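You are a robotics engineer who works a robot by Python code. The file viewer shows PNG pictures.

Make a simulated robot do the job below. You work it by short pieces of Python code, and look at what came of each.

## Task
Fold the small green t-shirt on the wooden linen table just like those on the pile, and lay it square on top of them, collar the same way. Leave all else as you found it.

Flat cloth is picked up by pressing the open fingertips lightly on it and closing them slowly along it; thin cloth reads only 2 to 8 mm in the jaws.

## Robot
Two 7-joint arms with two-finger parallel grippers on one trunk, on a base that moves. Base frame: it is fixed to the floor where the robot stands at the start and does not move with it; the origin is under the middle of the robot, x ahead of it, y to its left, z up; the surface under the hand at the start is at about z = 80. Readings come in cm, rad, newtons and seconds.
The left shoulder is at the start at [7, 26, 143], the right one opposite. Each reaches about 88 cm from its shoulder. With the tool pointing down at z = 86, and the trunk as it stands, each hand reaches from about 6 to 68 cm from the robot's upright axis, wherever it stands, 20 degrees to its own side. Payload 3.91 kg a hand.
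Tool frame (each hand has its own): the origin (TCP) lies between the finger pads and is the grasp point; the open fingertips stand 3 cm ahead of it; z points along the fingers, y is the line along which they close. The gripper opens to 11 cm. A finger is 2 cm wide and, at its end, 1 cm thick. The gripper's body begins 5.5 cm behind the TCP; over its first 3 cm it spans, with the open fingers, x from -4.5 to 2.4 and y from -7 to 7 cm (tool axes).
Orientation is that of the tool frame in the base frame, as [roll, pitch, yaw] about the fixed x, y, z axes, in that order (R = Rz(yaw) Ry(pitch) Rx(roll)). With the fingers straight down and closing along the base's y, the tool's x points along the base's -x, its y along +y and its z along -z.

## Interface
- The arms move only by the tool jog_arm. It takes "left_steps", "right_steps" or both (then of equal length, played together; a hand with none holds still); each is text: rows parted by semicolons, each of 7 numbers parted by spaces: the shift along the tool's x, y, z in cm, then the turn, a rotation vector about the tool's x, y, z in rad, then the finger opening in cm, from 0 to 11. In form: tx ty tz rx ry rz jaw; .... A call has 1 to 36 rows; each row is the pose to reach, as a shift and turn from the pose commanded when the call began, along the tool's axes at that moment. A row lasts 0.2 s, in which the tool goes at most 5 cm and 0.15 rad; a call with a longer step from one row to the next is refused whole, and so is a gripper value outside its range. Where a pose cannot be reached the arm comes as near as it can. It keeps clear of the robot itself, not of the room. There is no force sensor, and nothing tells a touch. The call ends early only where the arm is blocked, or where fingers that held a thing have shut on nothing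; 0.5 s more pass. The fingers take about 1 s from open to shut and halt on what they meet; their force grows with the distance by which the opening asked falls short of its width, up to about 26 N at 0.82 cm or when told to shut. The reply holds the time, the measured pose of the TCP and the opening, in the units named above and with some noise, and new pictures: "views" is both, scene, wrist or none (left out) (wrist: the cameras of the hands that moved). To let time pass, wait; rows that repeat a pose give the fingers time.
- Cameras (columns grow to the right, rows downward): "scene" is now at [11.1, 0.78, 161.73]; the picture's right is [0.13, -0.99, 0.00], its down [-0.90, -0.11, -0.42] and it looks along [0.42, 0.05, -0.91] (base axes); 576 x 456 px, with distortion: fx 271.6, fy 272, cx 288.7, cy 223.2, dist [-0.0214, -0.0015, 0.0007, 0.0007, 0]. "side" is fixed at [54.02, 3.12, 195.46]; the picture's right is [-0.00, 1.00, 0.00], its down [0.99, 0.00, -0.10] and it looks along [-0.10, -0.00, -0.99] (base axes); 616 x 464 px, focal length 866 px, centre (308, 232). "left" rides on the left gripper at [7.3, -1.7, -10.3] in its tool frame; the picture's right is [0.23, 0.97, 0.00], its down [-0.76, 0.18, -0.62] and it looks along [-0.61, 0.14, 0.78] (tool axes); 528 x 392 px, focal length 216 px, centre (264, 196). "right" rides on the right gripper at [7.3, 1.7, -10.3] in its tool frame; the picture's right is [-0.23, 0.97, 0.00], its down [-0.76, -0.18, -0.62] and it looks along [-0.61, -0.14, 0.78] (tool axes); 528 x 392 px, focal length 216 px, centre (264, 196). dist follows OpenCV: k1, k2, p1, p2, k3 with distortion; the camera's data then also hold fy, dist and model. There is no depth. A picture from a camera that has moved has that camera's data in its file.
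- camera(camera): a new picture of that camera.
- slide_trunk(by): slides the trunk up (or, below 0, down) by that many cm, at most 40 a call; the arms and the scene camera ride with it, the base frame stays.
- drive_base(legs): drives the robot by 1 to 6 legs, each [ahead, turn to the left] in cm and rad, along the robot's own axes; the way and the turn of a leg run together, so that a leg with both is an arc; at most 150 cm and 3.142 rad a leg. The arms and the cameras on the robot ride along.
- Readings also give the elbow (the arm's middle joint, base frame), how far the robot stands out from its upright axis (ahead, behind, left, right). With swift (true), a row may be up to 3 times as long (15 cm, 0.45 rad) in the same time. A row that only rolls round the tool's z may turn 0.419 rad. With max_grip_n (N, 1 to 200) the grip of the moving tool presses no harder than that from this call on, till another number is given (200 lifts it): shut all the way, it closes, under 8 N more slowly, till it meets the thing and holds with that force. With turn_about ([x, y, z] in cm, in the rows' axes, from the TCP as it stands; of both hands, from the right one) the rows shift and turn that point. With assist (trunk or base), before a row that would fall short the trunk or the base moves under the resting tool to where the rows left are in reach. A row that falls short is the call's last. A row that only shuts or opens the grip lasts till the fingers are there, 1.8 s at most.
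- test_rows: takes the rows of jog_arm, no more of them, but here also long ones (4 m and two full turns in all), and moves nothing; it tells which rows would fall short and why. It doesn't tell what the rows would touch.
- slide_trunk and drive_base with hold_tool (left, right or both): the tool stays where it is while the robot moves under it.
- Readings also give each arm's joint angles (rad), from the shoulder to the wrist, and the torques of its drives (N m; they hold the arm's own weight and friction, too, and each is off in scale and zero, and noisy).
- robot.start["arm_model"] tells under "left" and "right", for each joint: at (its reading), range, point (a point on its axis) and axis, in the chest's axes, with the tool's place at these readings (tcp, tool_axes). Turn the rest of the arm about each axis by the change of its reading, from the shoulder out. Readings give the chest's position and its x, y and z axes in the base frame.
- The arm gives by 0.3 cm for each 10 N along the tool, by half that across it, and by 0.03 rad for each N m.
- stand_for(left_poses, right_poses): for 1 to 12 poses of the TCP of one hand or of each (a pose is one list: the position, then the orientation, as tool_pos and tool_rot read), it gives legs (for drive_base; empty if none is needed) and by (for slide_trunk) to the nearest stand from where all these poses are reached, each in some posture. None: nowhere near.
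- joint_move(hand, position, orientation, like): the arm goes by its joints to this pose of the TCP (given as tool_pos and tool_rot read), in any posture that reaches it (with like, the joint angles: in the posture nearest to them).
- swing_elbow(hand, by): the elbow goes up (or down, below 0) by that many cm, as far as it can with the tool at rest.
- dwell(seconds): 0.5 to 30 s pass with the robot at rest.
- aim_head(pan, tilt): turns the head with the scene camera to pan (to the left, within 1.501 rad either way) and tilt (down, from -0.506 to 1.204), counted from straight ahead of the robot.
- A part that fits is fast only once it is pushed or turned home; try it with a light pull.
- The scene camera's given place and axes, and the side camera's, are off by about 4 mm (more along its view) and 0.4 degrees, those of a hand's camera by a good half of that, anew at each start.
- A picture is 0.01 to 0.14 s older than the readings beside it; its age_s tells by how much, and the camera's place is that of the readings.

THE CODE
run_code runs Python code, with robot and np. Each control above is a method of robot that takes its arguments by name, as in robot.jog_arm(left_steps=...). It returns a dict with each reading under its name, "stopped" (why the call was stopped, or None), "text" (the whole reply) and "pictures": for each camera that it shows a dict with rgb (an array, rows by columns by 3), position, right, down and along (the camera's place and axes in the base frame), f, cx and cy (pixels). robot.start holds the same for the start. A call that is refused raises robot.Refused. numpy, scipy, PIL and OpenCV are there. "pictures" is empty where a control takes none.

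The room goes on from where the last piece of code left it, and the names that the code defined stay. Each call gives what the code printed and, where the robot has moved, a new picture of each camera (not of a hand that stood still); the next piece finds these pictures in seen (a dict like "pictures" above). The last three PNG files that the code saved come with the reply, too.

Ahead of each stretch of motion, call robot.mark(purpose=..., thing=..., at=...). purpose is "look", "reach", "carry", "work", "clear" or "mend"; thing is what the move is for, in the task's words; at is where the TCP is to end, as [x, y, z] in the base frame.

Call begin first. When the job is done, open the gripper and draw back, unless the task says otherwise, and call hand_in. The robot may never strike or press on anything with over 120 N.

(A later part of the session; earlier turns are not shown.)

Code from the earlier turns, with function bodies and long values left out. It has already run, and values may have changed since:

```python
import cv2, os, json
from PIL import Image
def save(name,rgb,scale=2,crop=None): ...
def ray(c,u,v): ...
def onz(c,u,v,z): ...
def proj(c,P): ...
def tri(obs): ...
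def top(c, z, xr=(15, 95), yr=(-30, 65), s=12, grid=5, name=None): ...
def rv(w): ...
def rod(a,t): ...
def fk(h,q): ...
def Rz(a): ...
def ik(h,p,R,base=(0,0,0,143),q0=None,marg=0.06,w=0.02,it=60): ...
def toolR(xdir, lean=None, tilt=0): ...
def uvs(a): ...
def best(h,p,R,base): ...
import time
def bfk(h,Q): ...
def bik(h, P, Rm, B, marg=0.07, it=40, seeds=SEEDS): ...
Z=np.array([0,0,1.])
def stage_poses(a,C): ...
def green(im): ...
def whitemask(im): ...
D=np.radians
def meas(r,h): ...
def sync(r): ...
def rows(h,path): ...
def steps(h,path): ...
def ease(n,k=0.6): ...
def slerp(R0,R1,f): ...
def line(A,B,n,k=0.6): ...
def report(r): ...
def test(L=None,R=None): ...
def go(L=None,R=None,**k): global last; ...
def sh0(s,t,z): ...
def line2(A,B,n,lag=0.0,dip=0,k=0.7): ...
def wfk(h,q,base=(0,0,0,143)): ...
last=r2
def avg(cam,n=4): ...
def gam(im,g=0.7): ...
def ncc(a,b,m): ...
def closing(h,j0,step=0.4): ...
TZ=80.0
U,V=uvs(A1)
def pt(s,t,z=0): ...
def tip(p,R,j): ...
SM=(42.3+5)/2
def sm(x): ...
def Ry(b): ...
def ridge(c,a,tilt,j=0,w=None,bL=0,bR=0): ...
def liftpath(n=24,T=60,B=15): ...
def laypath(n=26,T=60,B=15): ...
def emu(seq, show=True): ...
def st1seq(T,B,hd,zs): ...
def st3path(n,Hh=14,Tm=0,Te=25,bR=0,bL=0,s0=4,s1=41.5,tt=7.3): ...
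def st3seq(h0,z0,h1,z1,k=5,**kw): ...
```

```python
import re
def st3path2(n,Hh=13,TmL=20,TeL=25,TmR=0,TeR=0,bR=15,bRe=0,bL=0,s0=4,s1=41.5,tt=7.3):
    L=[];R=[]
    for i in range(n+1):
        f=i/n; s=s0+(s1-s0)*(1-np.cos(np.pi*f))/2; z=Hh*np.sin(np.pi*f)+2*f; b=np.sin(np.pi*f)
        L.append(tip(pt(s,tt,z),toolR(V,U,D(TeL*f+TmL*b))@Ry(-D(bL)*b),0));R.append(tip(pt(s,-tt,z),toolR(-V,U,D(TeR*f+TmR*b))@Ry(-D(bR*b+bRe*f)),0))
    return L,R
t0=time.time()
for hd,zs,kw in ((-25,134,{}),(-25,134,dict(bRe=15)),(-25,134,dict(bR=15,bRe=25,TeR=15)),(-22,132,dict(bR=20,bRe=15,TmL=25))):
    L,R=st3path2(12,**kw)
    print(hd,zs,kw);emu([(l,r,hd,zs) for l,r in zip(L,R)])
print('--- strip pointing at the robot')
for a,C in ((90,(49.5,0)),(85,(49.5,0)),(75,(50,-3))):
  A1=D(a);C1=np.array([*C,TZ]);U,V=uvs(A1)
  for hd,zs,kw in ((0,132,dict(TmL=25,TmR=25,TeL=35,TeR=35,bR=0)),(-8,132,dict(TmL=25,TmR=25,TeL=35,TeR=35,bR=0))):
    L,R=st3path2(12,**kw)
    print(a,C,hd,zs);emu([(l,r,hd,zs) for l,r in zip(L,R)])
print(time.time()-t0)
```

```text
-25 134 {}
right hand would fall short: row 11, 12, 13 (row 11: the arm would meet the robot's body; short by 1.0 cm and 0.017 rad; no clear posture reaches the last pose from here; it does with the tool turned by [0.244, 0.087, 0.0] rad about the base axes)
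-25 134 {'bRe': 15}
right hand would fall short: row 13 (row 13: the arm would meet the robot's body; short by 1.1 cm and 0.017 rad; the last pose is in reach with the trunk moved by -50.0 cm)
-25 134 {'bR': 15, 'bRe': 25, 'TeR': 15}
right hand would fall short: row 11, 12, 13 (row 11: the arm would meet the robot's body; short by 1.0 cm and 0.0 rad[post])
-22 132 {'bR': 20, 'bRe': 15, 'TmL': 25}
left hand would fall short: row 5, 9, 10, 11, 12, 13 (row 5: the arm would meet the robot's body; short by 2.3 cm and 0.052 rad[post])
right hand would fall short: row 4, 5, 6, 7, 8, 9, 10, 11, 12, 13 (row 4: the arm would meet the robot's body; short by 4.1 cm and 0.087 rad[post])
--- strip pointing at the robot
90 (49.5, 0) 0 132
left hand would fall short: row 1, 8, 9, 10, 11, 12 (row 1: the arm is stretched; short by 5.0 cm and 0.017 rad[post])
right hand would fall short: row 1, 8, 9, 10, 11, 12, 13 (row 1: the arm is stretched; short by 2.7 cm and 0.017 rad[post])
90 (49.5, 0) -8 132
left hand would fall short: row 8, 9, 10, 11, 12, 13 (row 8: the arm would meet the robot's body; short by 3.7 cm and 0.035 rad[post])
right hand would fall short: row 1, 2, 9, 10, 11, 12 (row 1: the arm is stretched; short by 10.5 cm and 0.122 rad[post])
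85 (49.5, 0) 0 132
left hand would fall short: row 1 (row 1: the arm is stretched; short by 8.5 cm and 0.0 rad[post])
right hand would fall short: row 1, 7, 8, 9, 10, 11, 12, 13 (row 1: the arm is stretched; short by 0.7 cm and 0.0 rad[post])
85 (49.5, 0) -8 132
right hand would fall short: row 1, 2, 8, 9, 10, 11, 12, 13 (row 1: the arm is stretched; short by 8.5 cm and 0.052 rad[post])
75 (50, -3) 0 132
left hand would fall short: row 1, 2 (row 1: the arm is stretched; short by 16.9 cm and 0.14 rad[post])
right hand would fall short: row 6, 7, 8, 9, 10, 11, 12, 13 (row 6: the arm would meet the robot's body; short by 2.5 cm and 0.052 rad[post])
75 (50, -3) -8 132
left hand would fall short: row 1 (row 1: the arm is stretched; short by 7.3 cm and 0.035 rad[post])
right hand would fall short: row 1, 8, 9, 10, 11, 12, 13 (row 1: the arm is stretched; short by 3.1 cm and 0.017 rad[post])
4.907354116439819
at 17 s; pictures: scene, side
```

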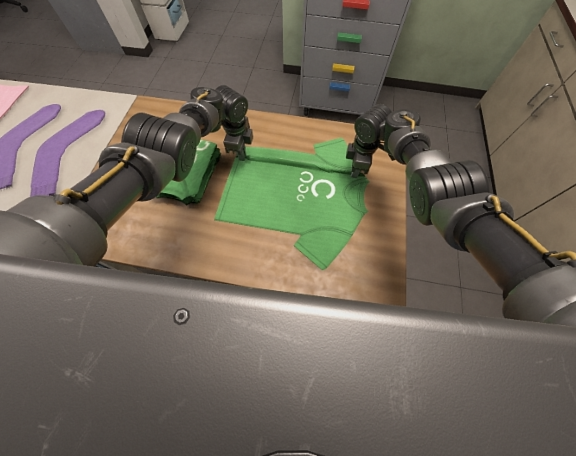

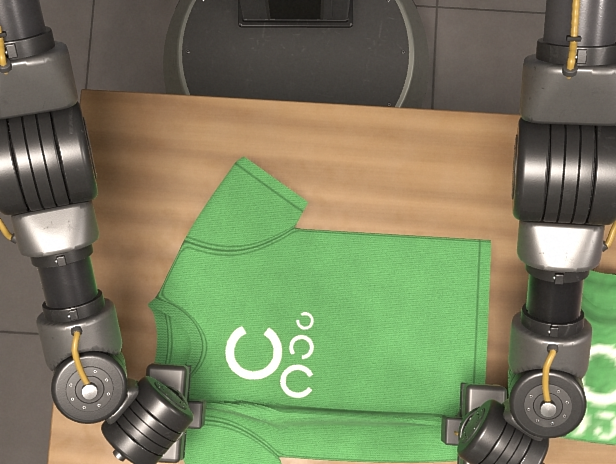

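```python
def setlay(a,cy,edge=3.0):
    global A1,C1,U,V
    A1=D(a);U,V=uvs(A1);c=22.5*U-9.5*V
    C1=np.array([24.4+0.056*(cy+c[1])+edge-c[0],cy,TZ])
def nbad(t):
    n=0
    for m in re.finditer(r'short: row ([\d, ]+)\(',t): n+=len(m.group(1).split(','))
    return n if 'REFUSED' not in t else 99
rng=np.random.default_rng(0);res=[];t0=time.time()
while time.time()-t0<100:
    a=rng.choice([34,38,42,46]);cy=rng.choice([-6.5,-5.5]);edge=rng.choice([3,5]);setlay(a,cy,edge)
    hd=rng.choice([-20,-23,-26,-29]);zs=rng.choice([132,134,136])
    kw=dict(Hh=rng.choice([11,14]),TmL=rng.choice([15,25]),TeL=rng.choice([15,30]),TmR=rng.choice([0,10]),TeR=rng.choice([0,10,20]),bR=rng.choice([10,20]),bRe=rng.choice([15,25,35]),bL=0)
    L,R=st3path2(12,**kw)
    t=emu([(l,r,hd,zs) for l,r in zip(L,R)],False)
    res.append((nbad(t),int(a),float(cy),int(edge),int(hd),int(zs),{k:int(v) for k,v in kw.items()},t[:110]))
res.sort(key=lambda x:x[0]);print(len(res))
for x in res[:30]: print(x)
```

```text
231
(0, 34, -6.5, 3, -26, 136, {'Hh': 14, 'TmL': 25, 'TeL': 30, 'TmR': 0, 'TeR': 0, 'bR': 10, 'bRe': 35, 'bL': 0}, 'every row is in reach')
(0, 38, -5.5, 3, -23, 132, {'Hh': 14, 'TmL': 15, 'TeL': 15, 'TmR': 10, 'TeR': 10, 'bR': 20, 'bRe': 35, 'bL': 0}, 'every row is in reach')
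(0, 34, -6.5, 3, -26, 132, {'Hh': 11, 'TmL': 25, 'TeL': 30, 'TmR': 10, 'TeR': 10, 'bR': 20, 'bRe': 35, 'bL': 0}, 'every row is in reach')
(0, 34, -5.5, 3, -26, 136, {'Hh': 11, 'TmL': 25, 'TeL': 30, 'TmR': 0, 'TeR': 0, 'bR': 10, 'bRe': 35, 'bL': 0}, 'every row is in reach')
(0, 34, -6.5, 3, -29, 134, {'Hh': 11, 'TmL': 15, 'TeL': 30, 'TmR': 0, 'TeR': 0, 'bR': 20, 'bRe': 35, 'bL': 0}, 'every row is in reach')
(0, 34, -6.5, 3, -29, 134, {'Hh': 11, 'TmL': 25, 'TeL': 15, 'TmR': 0, 'TeR': 20, 'bR': 20, 'bRe': 35, 'bL': 0}, 'every row is in reach')
(0, 42, -5.5, 3, -23, 132, {'Hh': 14, 'TmL': 25, 'TeL': 15, 'TmR': 0, 'TeR': 10, 'bR': 20, 'bRe': 35, 'bL': 0}, 'every row is in reach')
(0, 34, -6.5, 3, -29, 136, {'Hh': 11, 'TmL': 15, 'TeL': 30, 'TmR': 10, 'TeR': 0, 'bR': 20, 'bRe': 35, 'bL': 0}, 'every row is in reach')
(0, 34, -5.5, 3, -26, 136, {'Hh': 14, 'TmL': 25, 'TeL': 30, 'TmR': 10, 'TeR': 0, 'bR': 20, 'bRe': 35, 'bL': 0}, 'every row is in reach')
(0, 34, -6.5, 3, -29, 134, {'Hh': 14, 'TmL': 15, 'TeL': 15, 'TmR': 0, 'TeR': 10, 'bR': 20, 'bRe': 35, 'bL': 0}, 'every row is in reach')
(1, 38, -6.5, 3, -29, 132, {'Hh': 11, 'TmL': 15, 'TeL': 15, 'TmR': 10, 'TeR': 10, 'bR': 10, 'bRe': 35, 'bL': 0}, "right hand would fall short: row 1 (row 1: the arm would meet the robot's body; short by 1.6 cm and 0.035 rad[")
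(1, 46, -5.5, 3, -26, 134, {'Hh': 11, 'TmL': 15, 'TeL': 15, 'TmR': 0, 'TeR': 20, 'bR': 20, 'bRe': 25, 'bL': 0}, 'right hand would fall short: row 1 (row 1: the arm is stretched; short by 6.9 cm and 0.105 rad[post])')
(1, 38, -6.5, 3, -29, 136, {'Hh': 14, 'TmL': 15, 'TeL': 15, 'TmR': 10, 'TeR': 0, 'bR': 20, 'bRe': 35, 'bL': 0}, "right hand would fall short: row 1 (row 1: the arm would meet the robot's body; short by 4.1 cm and 0.07 rad[p")
(1, 46, -5.5, 3, -20, 134, {'Hh': 14, 'TmL': 15, 'TeL': 30, 'TmR': 0, 'TeR': 0, 'bR': 20, 'bRe': 35, 'bL': 0}, 'left hand would fall short: row 1 (row 1: the arm is stretched; short by 7.0 cm and 0.209 rad[post])')
(1, 42, -6.5, 3, -26, 132, {'Hh': 14, 'TmL': 15, 'TeL': 30, 'TmR': 10, 'TeR': 0, 'bR': 10, 'bRe': 15, 'bL': 0}, "right hand would fall short: row 4 (row 4: the arm would meet the robot's body; short by 3.1 cm and 0.052 rad[")
(1, 38, -5.5, 5, -23, 134, {'Hh': 11, 'TmL': 15, 'TeL': 30, 'TmR': 10, 'TeR': 10, 'bR': 20, 'bRe': 25, 'bL': 0}, 'left hand would fall short: row 1 (row 1: the arm is stretched; short by 6.0 cm and 0.244 rad[post])')
(1, 42, -6.5, 3, -26, 132, {'Hh': 14, 'TmL': 25, 'TeL': 15, 'TmR': 0, 'TeR': 0, 'bR': 10, 'bRe': 25, 'bL': 0}, "right hand would fall short: row 4 (row 4: the arm would meet the robot's body; short by 4.0 cm and 0.07 rad[p")
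(1, 34, -6.5, 5, -26, 136, {'Hh': 11, 'TmL': 25, 'TeL': 15, 'TmR': 10, 'TeR': 0, 'bR': 20, 'bRe': 35, 'bL': 0}, 'left hand would fall short: row 1 (row 1: the arm is stretched; short by 5.0 cm and 0.227 rad[post])')
(1, 34, -5.5, 5, -29, 134, {'Hh': 11, 'TmL': 15, 'TeL': 30, 'TmR': 0, 'TeR': 0, 'bR': 20, 'bRe': 35, 'bL': 0}, "right hand would fall short: row 1 (row 1: the arm would meet the robot's body; short by 2.9 cm and 0.07 rad[p")
(1, 34, -6.5, 5, -26, 134, {'Hh': 14, 'TmL': 15, 'TeL': 15, 'TmR': 10, 'TeR': 0, 'bR': 20, 'bRe': 25, 'bL': 0}, 'left hand would fall short: row 1 (row 1: the arm is stretched; short by 1.7 cm and 0.07 rad[post])')
(1, 38, -5.5, 3, -20, 134, {'Hh': 11, 'TmL': 15, 'TeL': 15, 'TmR': 0, 'TeR': 10, 'bR': 10, 'bRe': 25, 'bL': 0}, 'left hand would fall short: row 1 (row 1: the arm is stretched; short by 6.2 cm and 0.192 rad[post])')
(1, 42, -6.5, 3, -23, 132, {'Hh': 11, 'TmL': 15, 'TeL': 15, 'TmR': 10, 'TeR': 0, 'bR': 20, 'bRe': 35, 'bL': 0}, 'left hand would fall short: row 1 (row 1: the arm is stretched; short by 1.0 cm and 0.035 rad[post])')
(1, 38, -5.5, 3, -23, 136, {'Hh': 11, 'TmL': 15, 'TeL': 15, 'TmR': 10, 'TeR': 0, 'bR': 20, 'bRe': 25, 'bL': 0}, 'left hand would fall short: row 1 (row 1: the arm is stretched; short by 5.0 cm and 0.192 rad[post])')
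(1, 38, -6.5, 3, -29, 134, {'Hh': 11, 'TmL': 15, 'TeL': 15, 'TmR': 10, 'TeR': 0, 'bR': 20, 'bRe': 35, 'bL': 0}, "right hand would fall short: row 1 (row 1: the arm would meet the robot's body; short by 2.4 cm and 0.035 rad[")
(1, 34, -6.5, 5, -23, 136, {'Hh': 11, 'TmL': 15, 'TeL': 30, 'TmR': 10, 'TeR': 10, 'bR': 20, 'bRe': 25, 'bL': 0}, 'left hand would fall short: row 1 (row 1: the arm is stretched; short by 8.8 cm and 0.332 rad[post])')
(1, 38, -5.5, 3, -20, 136, {'Hh': 14, 'TmL': 25, 'TeL': 30, 'TmR': 0, 'TeR': 0, 'bR': 20, 'bRe': 25, 'bL': 0}, 'left hand would fall short: row 1 (row 1: the arm is stretched; short by 8.7 cm and 0.279 rad[post])')
(1, 42, -5.5, 3, -20, 134, {'Hh': 11, 'TmL': 15, 'TeL': 30, 'TmR': 0, 'TeR': 20, 'bR': 20, 'bRe': 35, 'bL': 0}, 'left hand would fall short: row 1 (row 1: the arm is stretched; short by 6.9 cm and 0.209 rad[post])')
(1, 46, -6.5, 3, -20, 134, {'Hh': 14, 'TmL': 15, 'TeL': 15, 'TmR': 0, 'TeR': 20, 'bR': 10, 'bRe': 35, 'bL': 0}, 'left hand would fall short: row 1 (row 1: the arm is stretched; short by 8.2 cm and 0.227 rad[post])')
(1, 46, -6.5, 3, -26, 132, {'Hh': 11, 'TmL': 15, 'TeL': 15, 'TmR': 10, 'TeR': 10, 'bR': 20, 'bRe': 35, 'bL': 0}, 'right hand would fall short: row 1 (row 1: the arm is stretched; short by 4.3 cm and 0.07 rad[post])')
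(2, 46, -5.5, 5, -23, 132, {'Hh': 11, 'TmL': 15, 'TeL': 15, 'TmR': 0, 'TeR': 20, 'bR': 20, 'bRe': 35, 'bL': 0}, 'left hand would fall short: row 1 (row 1: the arm is stretched; short by 4.4 cm and 0.14 rad[post])\nright hand')
at 17 s; pictures: scene, side
```

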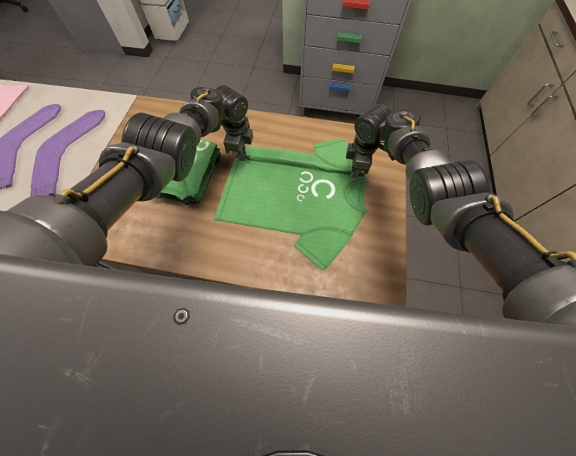

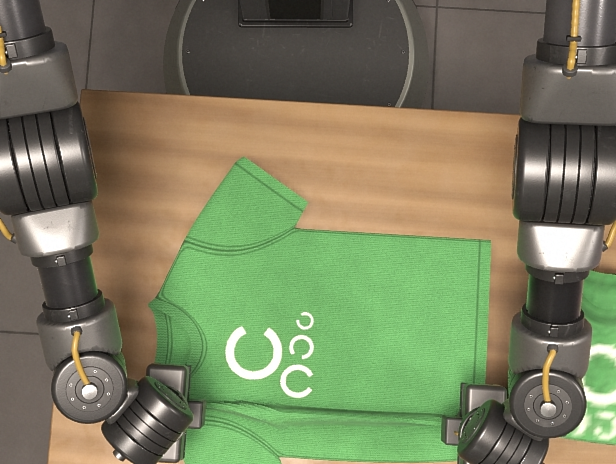

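```python
def emu2(seq,show=True):
    # seq of (Lpose,Rpose,(x,y,heading_deg,chest z))
    bx,by,bh=last['robot x, y, heading']; bz=last['chest position'][2]; o=np.array([bx,by,bz])
    L=[];R=[]
    for l,r,b in seq:
        Q=Rz(bh-D(b[2])); ob=np.array([b[0],b[1],b[3]])
        L.append((o+Q@(l[0]-ob),Q@l[1],l[2]));R.append((o+Q@(r[0]-ob),Q@r[1],r[2]))
    try: t=robot.test_rows(left_steps=rows('left',L),right_steps=rows('right',R))['text']
    except robot.Refused as e: t='REFUSED '+str(e)
    t=t.replace('; another posture of the arm reaches the last pose','[post]').replace('; with assist the robot looks for a place from which the rows are in reach','')
    if show: print(t)
    return t
setlay(38,-6)
print(C1)
L,R=st3path2(10,Hh=14,TmL=20,TeL=20,TmR=5,TeR=5,bR=20,bRe=35)
for back in (0,10):
  for hd in (-25,-18,-10):
    for zs in (133,141):
      out=[]
      for b in (0,10,20):
        b0=(0,0,-25,133); b1=(-back*np.cos(D(-20)),-back*np.sin(D(-20)),hd,zs)
        seq=[(l,r,b0) for l,r in zip(L,R)]
        for f in (.33,.66,1):
            seq.append((tip(pt(41.5,7.3,2*(1-f)),toolR(V,U,D(20*(1-f))),5),tip(pt(41.5,-7.3,2*(1-f)),toolR(-V,U,D(5*(1-f)))@Ry(-D(35+(b-35)*f)),5),np.array(b0)+f*(np.array(b1)-b0)))
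        t=emu2(seq,False); out.append((b,'ok' if nbad(t)==0 else re.sub(r' hand would fall short|\(1 is at the shoulder\)','',t)[:75]))
      print(back,hd,zs,out)
```

```text
[49.07 -6.   80.  ]
0 -25 133 [(0, "right: row 13, 14 (row 13: the arm would meet the robot's body; short by 0."), (10, "right: row 14 (row 14: the arm would meet the robot's body; short by 0.5 cm"), (20, 'ok')]
0 -25 141 [(0, "right: row 13, 14 (row 13: the arm would meet the robot's body; short by 1."), (10, "right: row 14 (row 14: the arm would meet the robot's body; short by 2.3 cm"), (20, 'ok')]
0 -18 133 [(0, "right: row 14 (row 14: the arm would meet the robot's body; short by 1.5 cm"), (10, 'ok'), (20, 'ok')]
0 -18 141 [(0, "right: row 13, 14 (row 13: the arm would meet the robot's body; short by 0."), (10, 'ok'), (20, 'ok')]
0 -10 133 [(0, 'ok'), (10, 'ok'), (20, 'ok')]
0 -10 141 [(0, 'ok'), (10, 'ok'), (20, 'ok')]
10 -25 133 [(0, "right: row 13, 14 (row 13: the arm would meet the robot's body; short by 0."), (10, "right: row 14 (row 14: the arm would meet the robot's body; short by 1.2 cm"), (20, 'ok')]
10 -25 141 [(0, "right: row 13, 14 (row 13: the arm would meet the robot's body; short by 1."), (10, "right: row 14 (row 14: the arm would meet the robot's body; short by 2.6 cm"), (20, 'ok')]
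10 -18 133 [(0, "right: row 14 (row 14: the arm would meet the robot's body; short by 1.4 cm"), (10, 'ok'), (20, 'ok')]
10 -18 141 [(0, "right: row 14 (row 14: the arm would meet the robot's body; short by 3.6 cm"), (10, 'ok'), (20, 'ok')]
10 -10 133 [(0, 'ok'), (10, 'ok'), (20, 'ok')]
10 -10 141 [(0, 'ok'), (10, 'ok'), (20, 'ok')]
at 17 s; pictures: scene, side
```

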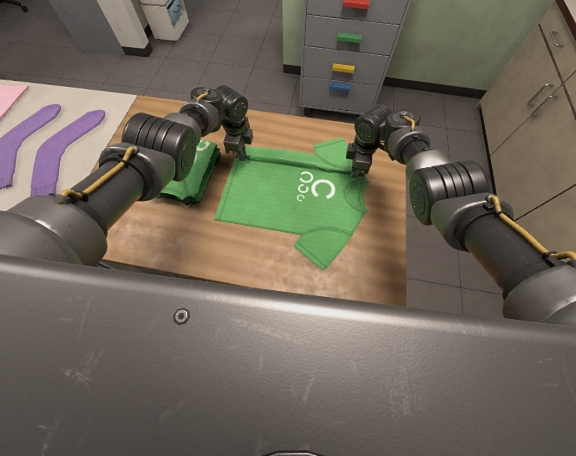

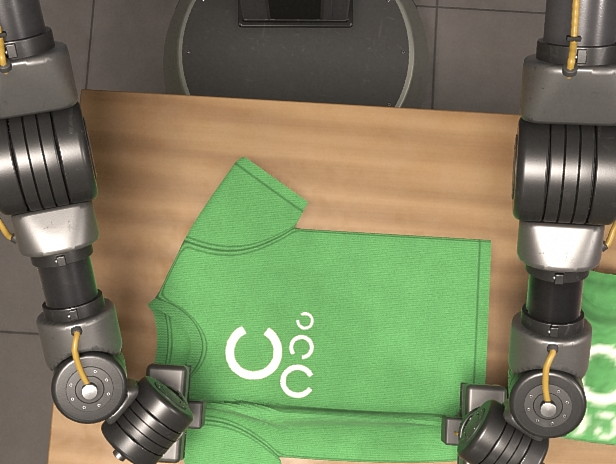

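```python
setlay(38,-5.8); print(C1)
c1=pt(SM,28,37.5)
print(emu(st1seq(50,20,25,134),False))
L,R=liftpath(26,50,20)
t=test(L,R)
if 'every row' in t['text']:
    robot.mark(purpose='work',thing='small green t-shirt',at=L[-1][0].round(1).tolist())
    r=go(L,R,views='none')
```

```text
[49.08 -5.8  80.  ]
every row is in reach
[array([2.08, 0.06]), array([2.24, 0.06])]
every row is in reach
stopped: None t 23.6 chest [0.03, -0.0, 133.99] base [-0.02, 0.01, 0.0]
left [ 56.59  26.68 119.19] off [-0.03  0.16 -0.12] rot off 0.007 gap 0.51 q [ 0.54  0.14 -0.12  2.28 -0.25 -1.93 -0.76] tau [10.99  0.94  2.62  4.7   0.37  0.85  0.4 ] elb [29.0, 30.8, 103.4]
right [ 80.08  -3.86 119.39] off [-0.03 -0.09 -0.04] rot off 0.006 gap 0.46 q [ 1.22 -0.03 -0.24  0.81 -0.98 -0.88 -0.91] tau [29.19 -0.28  2.98  6.32  1.05  0.62 -0.2 ] elb [43.5, -24.0, 123.8]
at 24 s; pictures: scene, right, left, side
```

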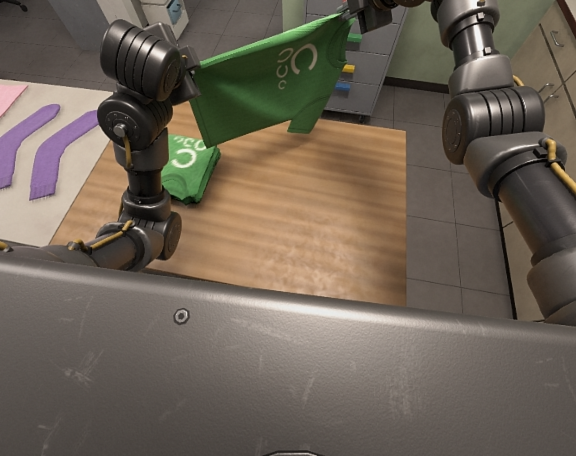

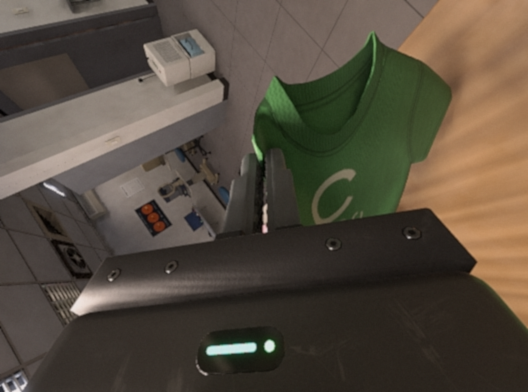

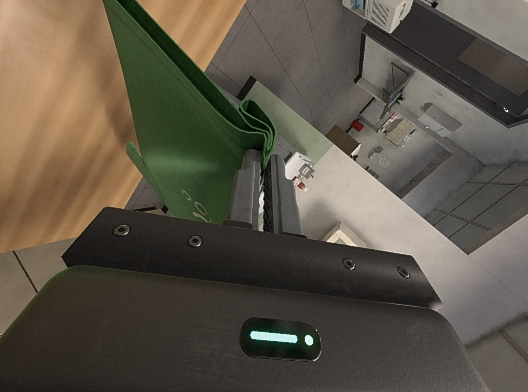

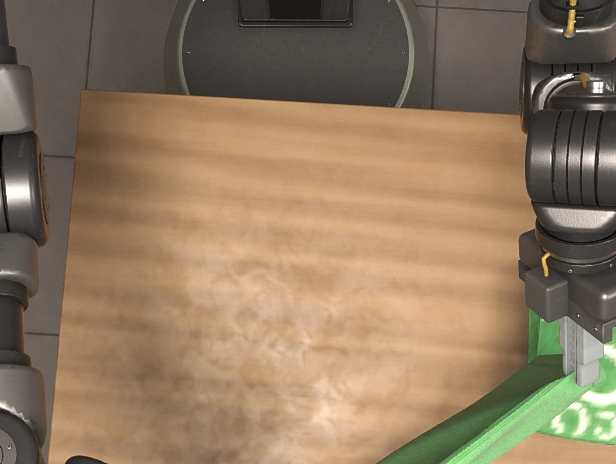

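```python
P3=dict(seen)
print('sleeve tip',tri([(P3['scene'],309,134),(P3['right'],452,91)]),'cuff',tri([(P3['scene'],288,131),(P3['right'],425,160)]))
print('hem corner',tri([(P3['scene'],206,147),(P3['left'],103,0)]))
r=robot.drive_base(legs=[[0,float(D(25))]],hold_tool='both'); last=r; report(r)
```

```text
sleeve tip (array([77.31,  2.37, 82.76]), [0.1, 0.1]) cuff (array([71.73,  8.67, 88.99]), [0.02, 0.02])
hem corner (array([57.61, 28.48, 96.36]), [0.92, 0.92])
stopped: None t 28.6 chest [0.05, -0.06, 134.0] base [0.02, -0.12, 0.447]
left [ 56.45  27.02 119.24] off [-0.17  0.5  -0.07] rot off 0.004 gap 0.51 q [ 0.74 -0.13 -0.51  1.85 -0.34 -1.68 -0.61] tau [13.28 -6.47  3.48  6.71  0.55  0.74  0.33] elb [22.4, 32.5, 108.2]
right [ 80.14  -3.44 119.35] off [ 0.03  0.33 -0.08] rot off 0.006 gap 0.46 q [ 1.    0.6  -0.18  1.45 -1.46 -0.78 -0.16] tau [24.31  5.62  5.52  3.98  1.59 -0.12 -0.12] elb [51.9, -27.3, 119.5]
at 29 s; pictures: scene, right, left, side
```

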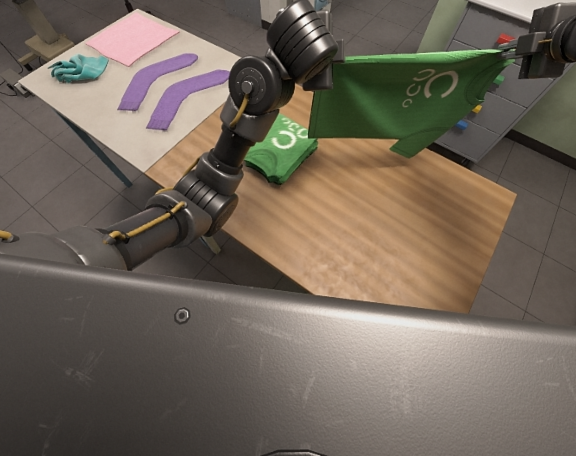

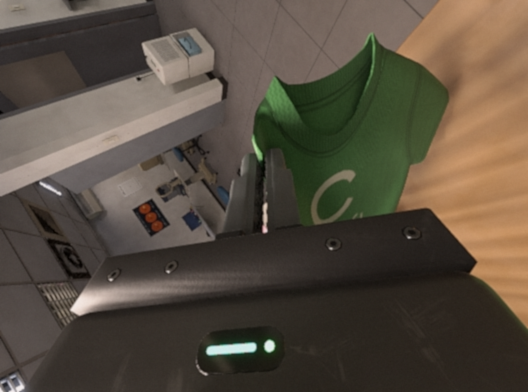

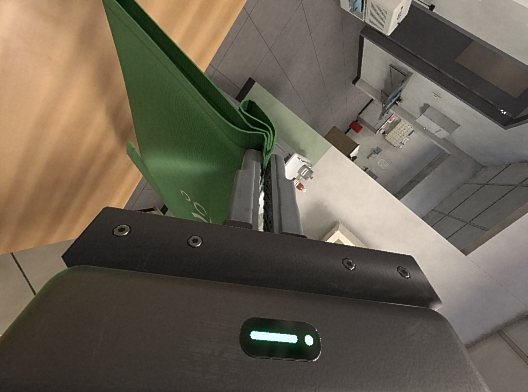

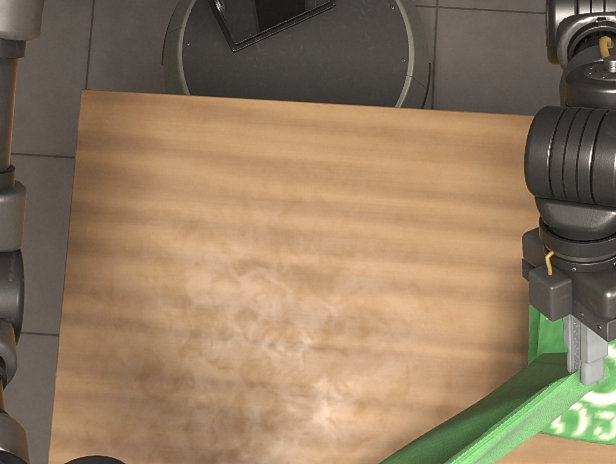

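```python
sync(last)
def laypath(n=28,T=50,B=20):
    L=[];R=[]
    for f in ease(n,0.7):
        g=(f-0.04*(1-np.exp(-f/0.04)))/0.96
        t=28+(-8.0-28)*g; z=37.5+(1.3-37.5)*f
        l,r=ridge(pt(SM,t,z),A1,D(T+(40-T)*sm((f-0.5)/0.5)),bL=D(B)*(1-sm((f-0.6)/0.4))); L.append(l);R.append(r)
    return L,R
L,R=laypath()
t=test(L,R)
if 'every row' in t['text']:
    robot.mark(purpose='work',thing='small green t-shirt',at=L[-1][0].round(1).tolist())
    r=go(L,R,views='none')
```

```text
[array([2.51, 0.06]), array([2.51, 0.02])]
every row is in reach
stopped: None t 35.4 chest [0.04, 0.0, 134.04] base [0.02, -0.12, 0.447]
left [29.11  3.71 83.63] off [0.04 0.02 0.03] rot off 0.004 gap 0.51 q [ 0.52 -0.14 -1.8   1.58 -0.3  -1.92  0.7 ] tau [  5.16 -13.07   4.78   7.55   0.43  -0.49   0.34] elb [14.7, 26.4, 101.5]
right [ 51.97 -25.65  83.61] off [-0.06  0.05  0.01] rot off 0.005 gap 0.46 q [-0.53  0.97 -0.13  1.9  -0.27 -0.39 -0.64] tau [ 3.32 12.75  6.76  4.05  1.35  0.17 -0.2 ] elb [23.4, -52.0, 113.7]
at 35 s; pictures: scene, right, left, side
```

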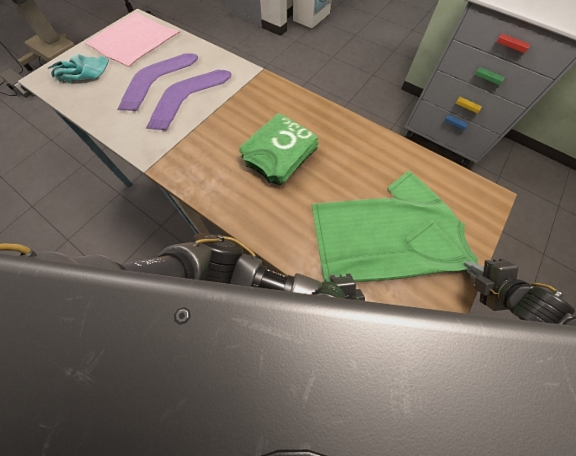

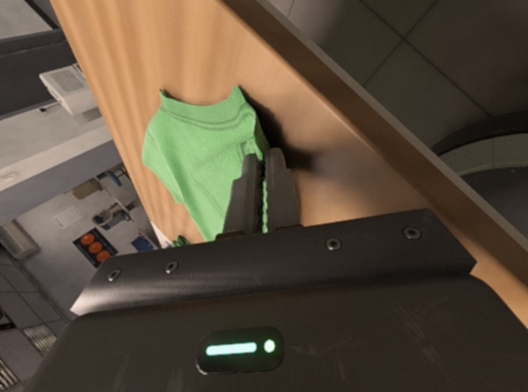

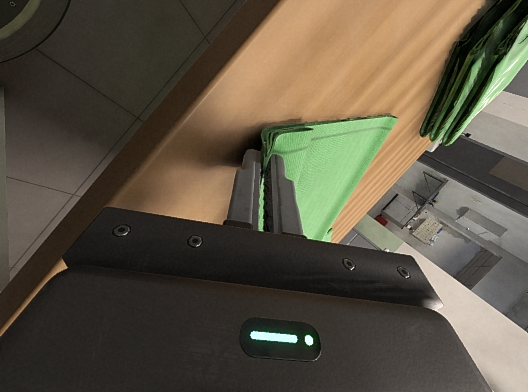

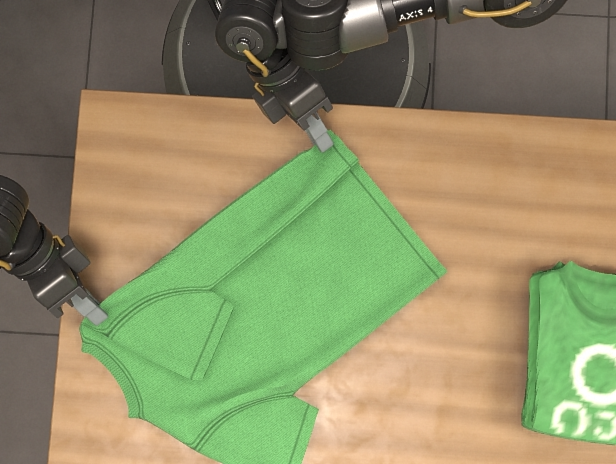

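```python
P4={k:avg(k) for k in ('left','right','scene','side')}
def topuv(c,z,sr=(-8,53),tr=(-16,32),s=18,name=None,grid=5,org=None,uv=None):
    # picture's right = s (collar to hem), down = t
    uu,vv=(U,V) if uv is None else uv
    o=(C1-22.5*U) if org is None else org
    ss=np.arange(sr[0],sr[1],1/s);ts=np.arange(tr[0],tr[1],1/s)
    T,S_=np.meshgrid(ts,ss,indexing='ij');P=o+S_[...,None]*uu+T[...,None]*vv;P[...,2]=z
    w=proj(c,P).astype(np.float32);im=cv2.remap(c['rgb'],w[...,0],w[...,1],cv2.INTER_CUBIC)
    if grid:
        ov=im.copy()
        for x in range(int(np.ceil(tr[0]/grid))*grid,int(tr[1]),grid):
            q=int(round((x-tr[0])*s));cv2.line(ov,(0,q),(im.shape[1],q),(255,255,255),1)
        for y in range(int(np.ceil(sr[0]/grid))*grid,int(sr[1]),grid):
            q=int(round((y-sr[0])*s));cv2.line(ov,(q,0),(q,im.shape[0]),(255,255,255),1)
        im=cv2.addWeighted(ov,0.3,im,0.7,0)
        for x in range(int(np.ceil(tr[0]/grid))*grid,int(tr[1]),grid): cv2.putText(im,str(x),(2,int((x-tr[0])*s)-2),0,0.45,(255,255,0),1)
        for y in range(int(np.ceil(sr[0]/grid))*grid,int(sr[1]),grid): cv2.putText(im,str(y),(int((y-sr[0])*s)+2,12),0,0.45,(255,255,0),1)
    if name: Image.fromarray(im).save(name)
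    return im
Image.fromarray(np.vstack([topuv(P4['side'],80.4,tr=(-14,28),s=16),topuv(P4['scene'],80.4,tr=(-14,28),s=16)])).save('uv.png')
a=cv2.resize(gam(P4['scene']['rgb'][105:195,230:330]),None,fx=8,fy=8,interpolation=cv2.INTER_CUBIC)
b=cv2.resize(gam(P4['left']['rgb'][0:160,400:528],0.6),None,fx=4.5,fy=4.5,interpolation=cv2.INTER_CUBIC)
Image.fromarray(np.hstack([a,b])).save('pile2.png')
Image.fromarray(np.vstack([np.hstack([top(P4['side'],z,xr=(42,76),yr=(26,56),s=18),top(P4['scene'],z,xr=(42,76),yr=(26,56),s=18)]) for z in (83.5,85.5)])).save('pile3.png')
```

```text
at 35 s; pictures: uv.png, pile2.png, pile3.png
```

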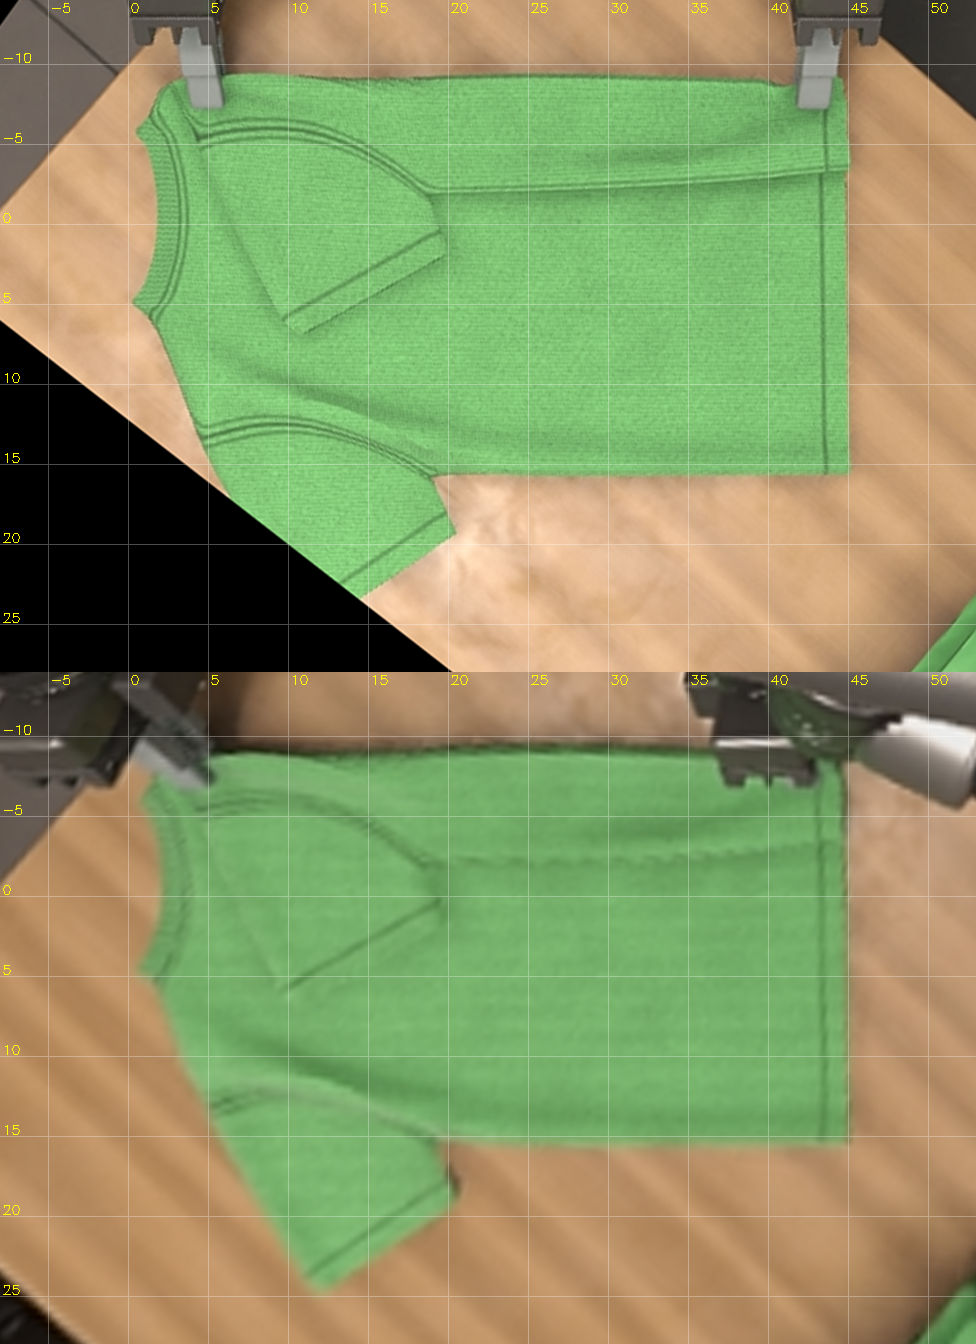

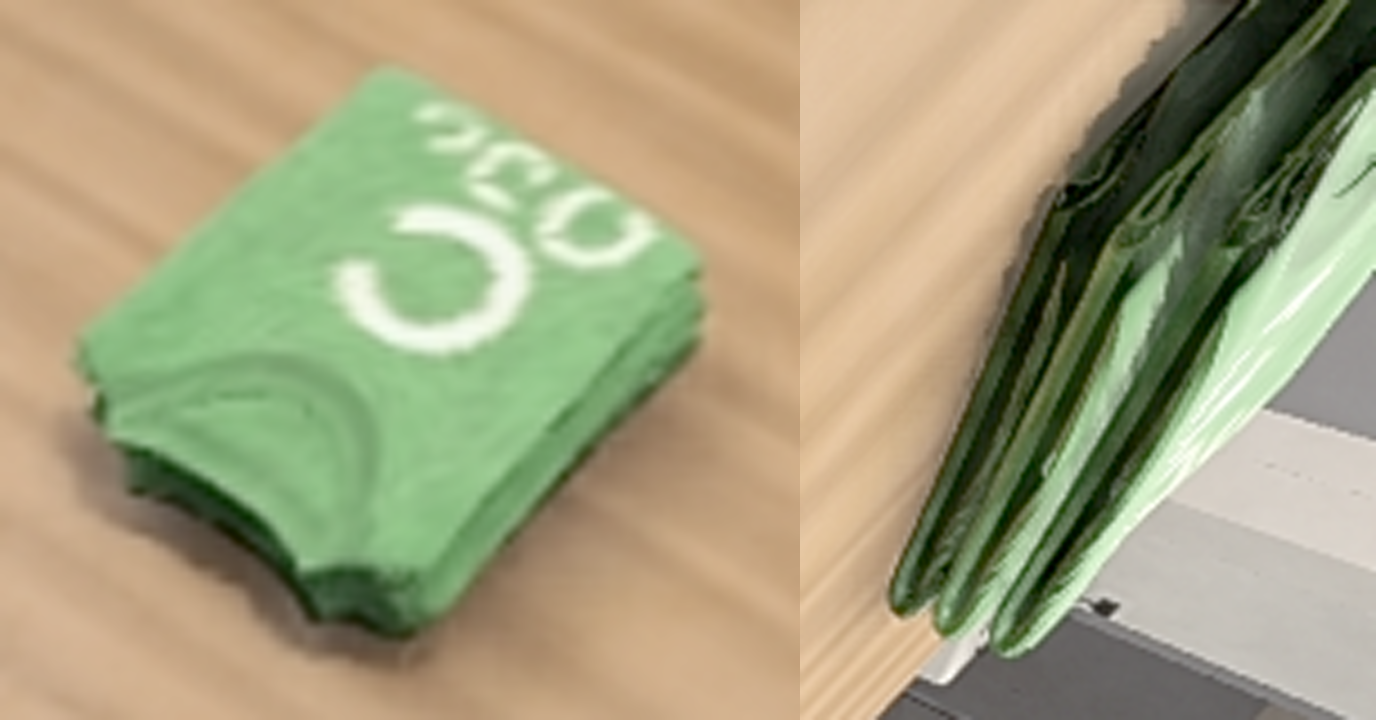

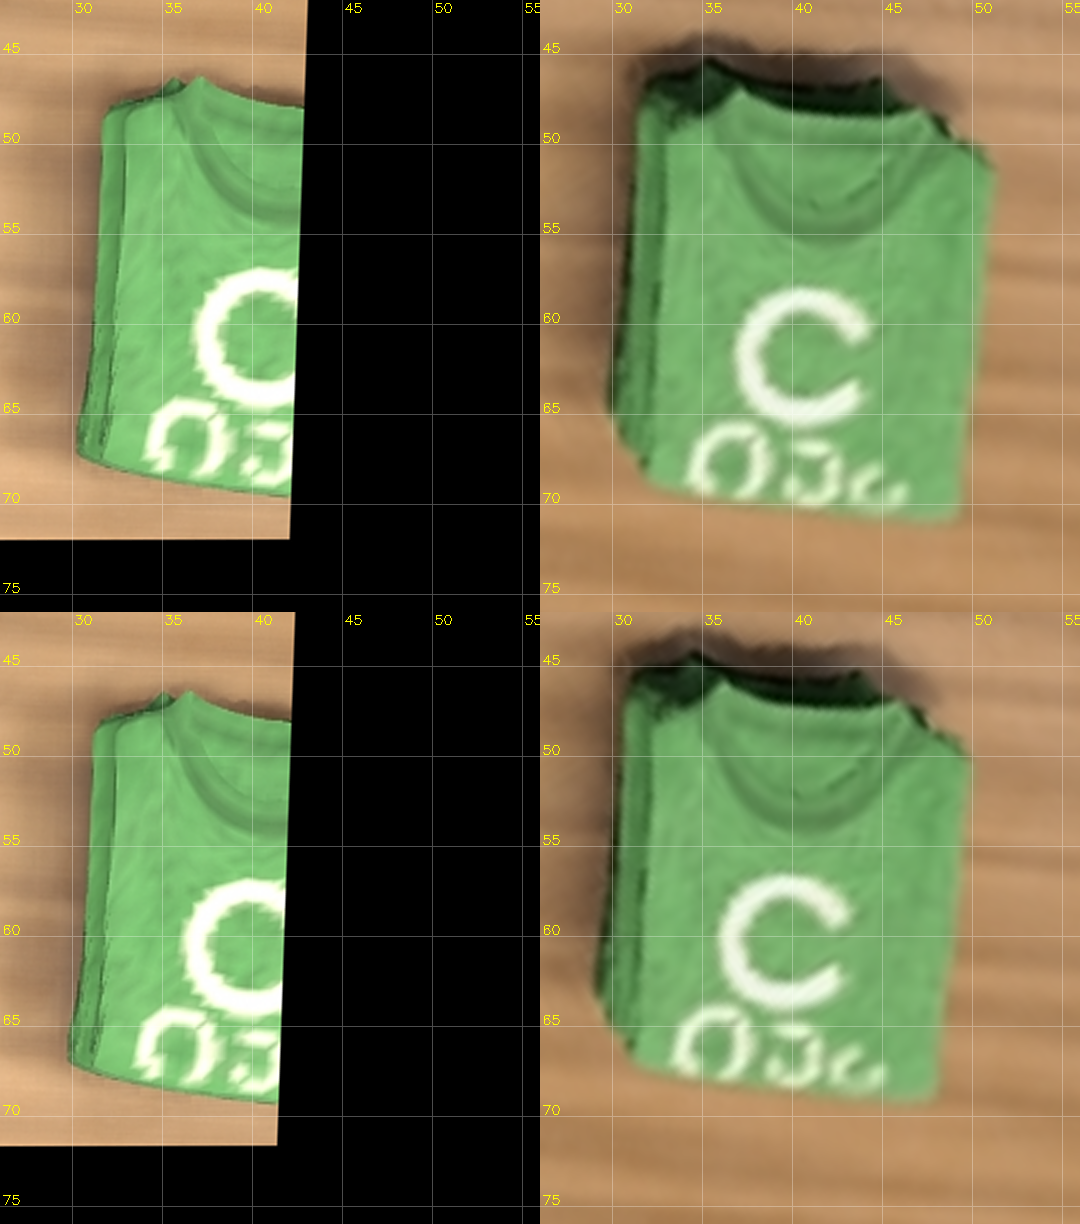

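```python
from scipy.interpolate import PchipInterpolator
def spline(keys,n,k=0.5):
    # keys: rows of [time, params...]; returns n samples after the first key
    K=np.array(keys,float); f=PchipInterpolator(K[:,0],K[:,1:]); return f(K[0,0]+(K[-1,0]-K[0,0])*ease(n,k))
def poseS(h,s,t,z,T,j,b=0):
    return tip(pt(s,t,z),toolR(U if h=='left' else -U,-V,D(T))@Ry(-D(b)),j)
relL=[poseS('left',42.3,-8,1.5,40,1.3),poseS('left',42.3,-8.1,1.75,40,2.2),poseS('left',42.3,-9.2,2.1,40,2.2),poseS('left',42.3,-10.4,2.9,40,2.2,2),poseS('left',42.3,-10.9,4.2,39,2.4,5)]
relR=[poseS('right',5,-8,1.5,40,1.3),poseS('right',5,-8.1,1.75,40,2.2),poseS('right',5,-9.2,2.1,40,2.2),poseS('right',5,-10.4,2.9,40,2.2),poseS('right',5,-10.9,4.2,39,2.4)]
kL=[[0,42.3,-10.9,4.2,39,2.4,5],[0.2,42.3,-8,6.5,33,3.4,8],[0.6,42.4,4,6.5,14,3.4,5],[1,42.5,13.2,3,0,3.4,0]]
kR=[[0,5,-10.9,4.2,39,2.4,0],[0.2,5.7,-7,7,33,3.4,0],[0.6,9.5,10,7,14,3.4,0],[1,12.5,22,3,0,3.4,0]]
L=relL+[poseS('left',*x) for x in spline(kL,15,0.4)]; R=relR+[poseS('right',*x) for x in spline(kR,15,0.4)]
t=test(L,R)
```

```text
[array([2.88, 0.07]), array([4.14, 0.07])]
left hand would fall short: row 13, 14, 15, 16, 17, 18, 19, 20 (row 13: the arm would meet the robot's body; short by 0.5 cm and 0.017 rad; another posture of the arm reaches the last pose; with assist the robot looks for a place from which the rows are in reach)
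at 35 s; pictures: scene, side
```

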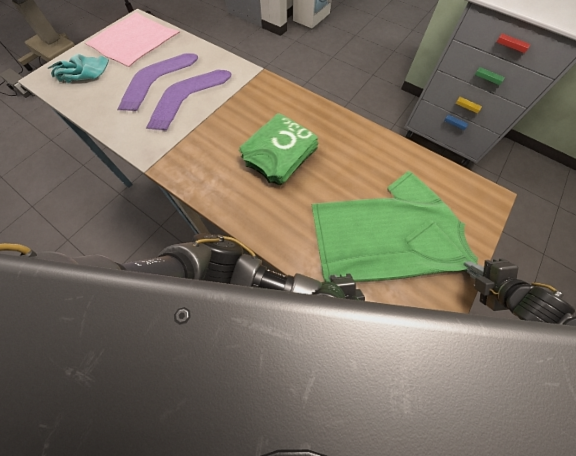

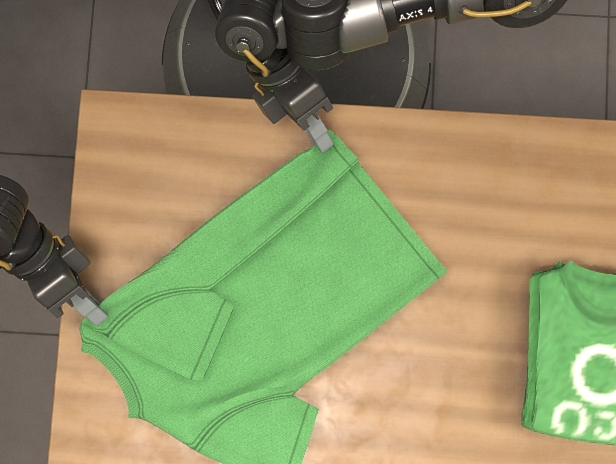

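```python
def fold2(n,bL=8,bLe=0,T=40):
    L=[];R=[]
    for f in ease(n,0.6):
        b=np.pi*f
        L.append(poseS('left',42.5,8.6+3.1*np.cos(b),3.0*np.sin(b)+0.25+1.3*f,T*f,0,bL*np.sin(b)+bLe*f))
        R.append(poseS('right',12.5,8.6+11.9*np.cos(b),9.5*np.sin(b)+0.25+1.9*f,T*f,0))
    return L,R
for b1,b2,T2 in ((12,14,20),(15,20,20),(8,12,28)):
    kL=[[0,42.3,-10.9,4.2,39,2.4,5],[0.2,42.3,-8,6,35,3.4,b1],[0.6,42.4,4,5.5,T2,3.4,b2],[1,42.5,13.2,2.5,0,3.4,0]]
    L=relL+[poseS('left',*x) for x in spline(kL,15,0.4)]
    for bL in (0,10):
        L2,R2=fold2(10,bL)
        print(b1,b2,T2,bL);t=test(L+[poseS('left',42.5,13.2,0,0,3.4)]+L2,R+[poseS('right',12.5,22,0,0,3.4)]+R2)
```

```text
12 14 20 0
[array([2.83, 0.09]), array([5.03, 0.09])]
left hand would fall short: row 16, 17, 18, 19, 20, 21, 22, 23, 24, 25 (row 16: the arm would meet the robot's body; short by 1.0 cm and 0.035 rad; another posture of the arm reaches the last pose; with assist the robot looks for a place from which the rows are in reach)
12 14 20 10
[array([2.83, 0.09]), array([5.03, 0.09])]
left hand would fall short: row 16, 17, 18, 19, 20, 21, 22, 23, 24 (row 16: the arm would meet the robot's body; short by 1.0 cm and 0.035 rad; another posture of the arm reaches the last pose; with assist the robot looks for a place from which the rows are in reach)
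15 20 20 0
[array([2.83, 0.09]), array([5.03, 0.09])]
left hand would fall short: row 30, 31 (row 30: joint 2, 5 at its end (1 is at the shoulder); short by 0.9 cm and 0.07 rad; another posture of the arm reaches the last pose; with assist the robot looks for a place from which the rows are in reach)
15 20 20 10
[array([2.83, 0.09]), array([5.03, 0.09])]
every row is in reach
8 12 28 0
[array([2.75, 0.1 ]), array([5.03, 0.09])]
left hand would fall short: row 18, 19, 20, 21, 22, 23, 24 (row 18: the arm would meet the robot's body; short by 1.9 cm and 0.122 rad; another posture of the arm reaches the last pose; with assist the robot looks for a place from which the rows are in reach)
8 12 28 10
[array([2.75, 0.1 ]), array([5.03, 0.09])]
left hand would fall short: row 18, 19, 20, 21, 22, 23, 24 (row 18: the arm would meet the robot's body; short by 1.9 cm and 0.122 rad; another posture of the arm reaches the last pose; with assist the robot looks for a place from which the rows are in reach)
at 35 s; pictures: scene, side
```

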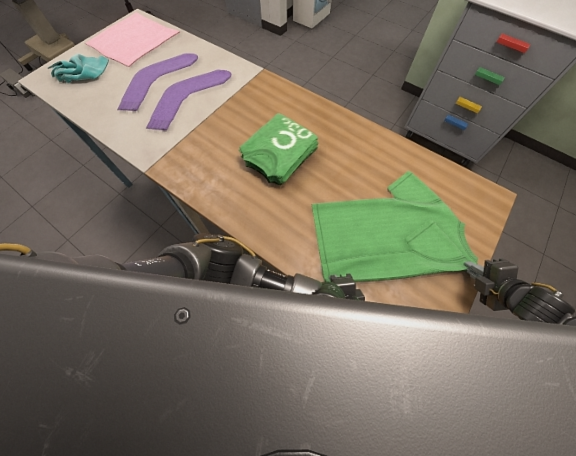

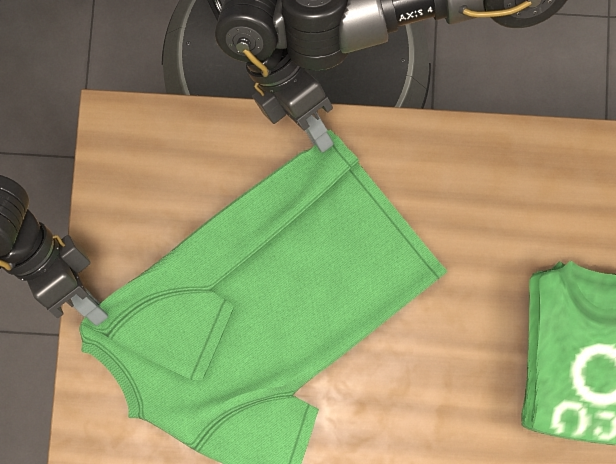

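```python
kL=[[0,42.3,-10.9,4.2,39,2.4,5],[0.2,42.3,-8,6,35,3.4,15],[0.6,42.4,4,5.5,20,3.4,20],[1,42.5,13.2,2.5,0,3.4,0]]
L=relL+[poseS('left',*x) for x in spline(kL,15,0.4)]
robot.mark(purpose='clear',thing='small green t-shirt',at=relL[-1][0].round(1).tolist())
t=test(L,R)
r=go(L[:5],R[:5],views='none')
robot.mark(purpose='reach',thing='small green t-shirt',at=pt(42.5,13.2,3).round(1).tolist())
t=test(L[5:],R[5:])
if 'every row' in t['text']: r=go(L[5:],R[5:],views='none')
P5={k:avg(k) for k in ('left','right','scene','side')}
Image.fromarray(np.vstack([topuv(P5['side'],80.4,tr=(-14,28),s=16),topuv(P5['scene'],80.4,tr=(-14,28),s=16)])).save('uv.png')
Image.fromarray(np.hstack([topuv(P5['right'],80.4,sr=(0,25),tr=(5,30),s=25),topuv(P5['left'],80.4,sr=(28,53),tr=(-5,20),s=25)])).save('uvh.png')
```

```text
[array([2.83, 0.09]), array([4.14, 0.07])]
every row is in reach
stopped: None t 37.0 chest [0.03, -0.07, 134.04] base [0.02, -0.12, 0.447]
left [26.64  2.1  86.51] off [-0.02 -0.04 -0.01] rot off 0.007 gap 2.5 q [ 0.51 -0.13 -1.83  1.73 -0.31 -1.97  0.72] tau [  5.22 -12.74   5.05   7.12   0.47  -0.48   0.45] elb [14.4, 26.8, 101.3]
right [ 49.68 -27.48  86.53] off [-0.1  -0.02 -0.  ] rot off 0.005 gap 2.46 q [-0.7   1.06 -0.02  2.01 -0.23 -0.41 -0.57] tau [ 1.8  12.02  6.8   3.67  1.24  0.35 -0.19] elb [22.8, -54.4, 117.8]
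[array([2.83, 0.09]), array([4.14, 0.07])]
every row is in reach
stopped: None t 41.9 chest [-0.02, 0.09, 133.98] base [0.02, -0.12, 0.447]
left [47.17 18.19 85.49] off [ 0.    0.1  -0.01] rot off 0.006 gap 3.31 q [ 1.04 -0.17 -1.36  0.83 -1.4  -0.57  1.11] tau [15.34 -6.16  5.22  4.98  0.08 -0.04  0.38] elb [28.2, 31.6, 116.0]
right [72.55 -0.11 86.05] off [-0.02  0.03  0.05] rot off 0.002 gap 3.36 q [ 1.11  0.21 -0.58  0.17 -1.07 -0.86 -0.74] tau [27.19  2.21  1.27  4.23 -0.15  0.01 -0.08] elb [51.4, -11.1, 119.7]
at 42 s; pictures: scene, right, left, side, uv.png, uvh.png
```

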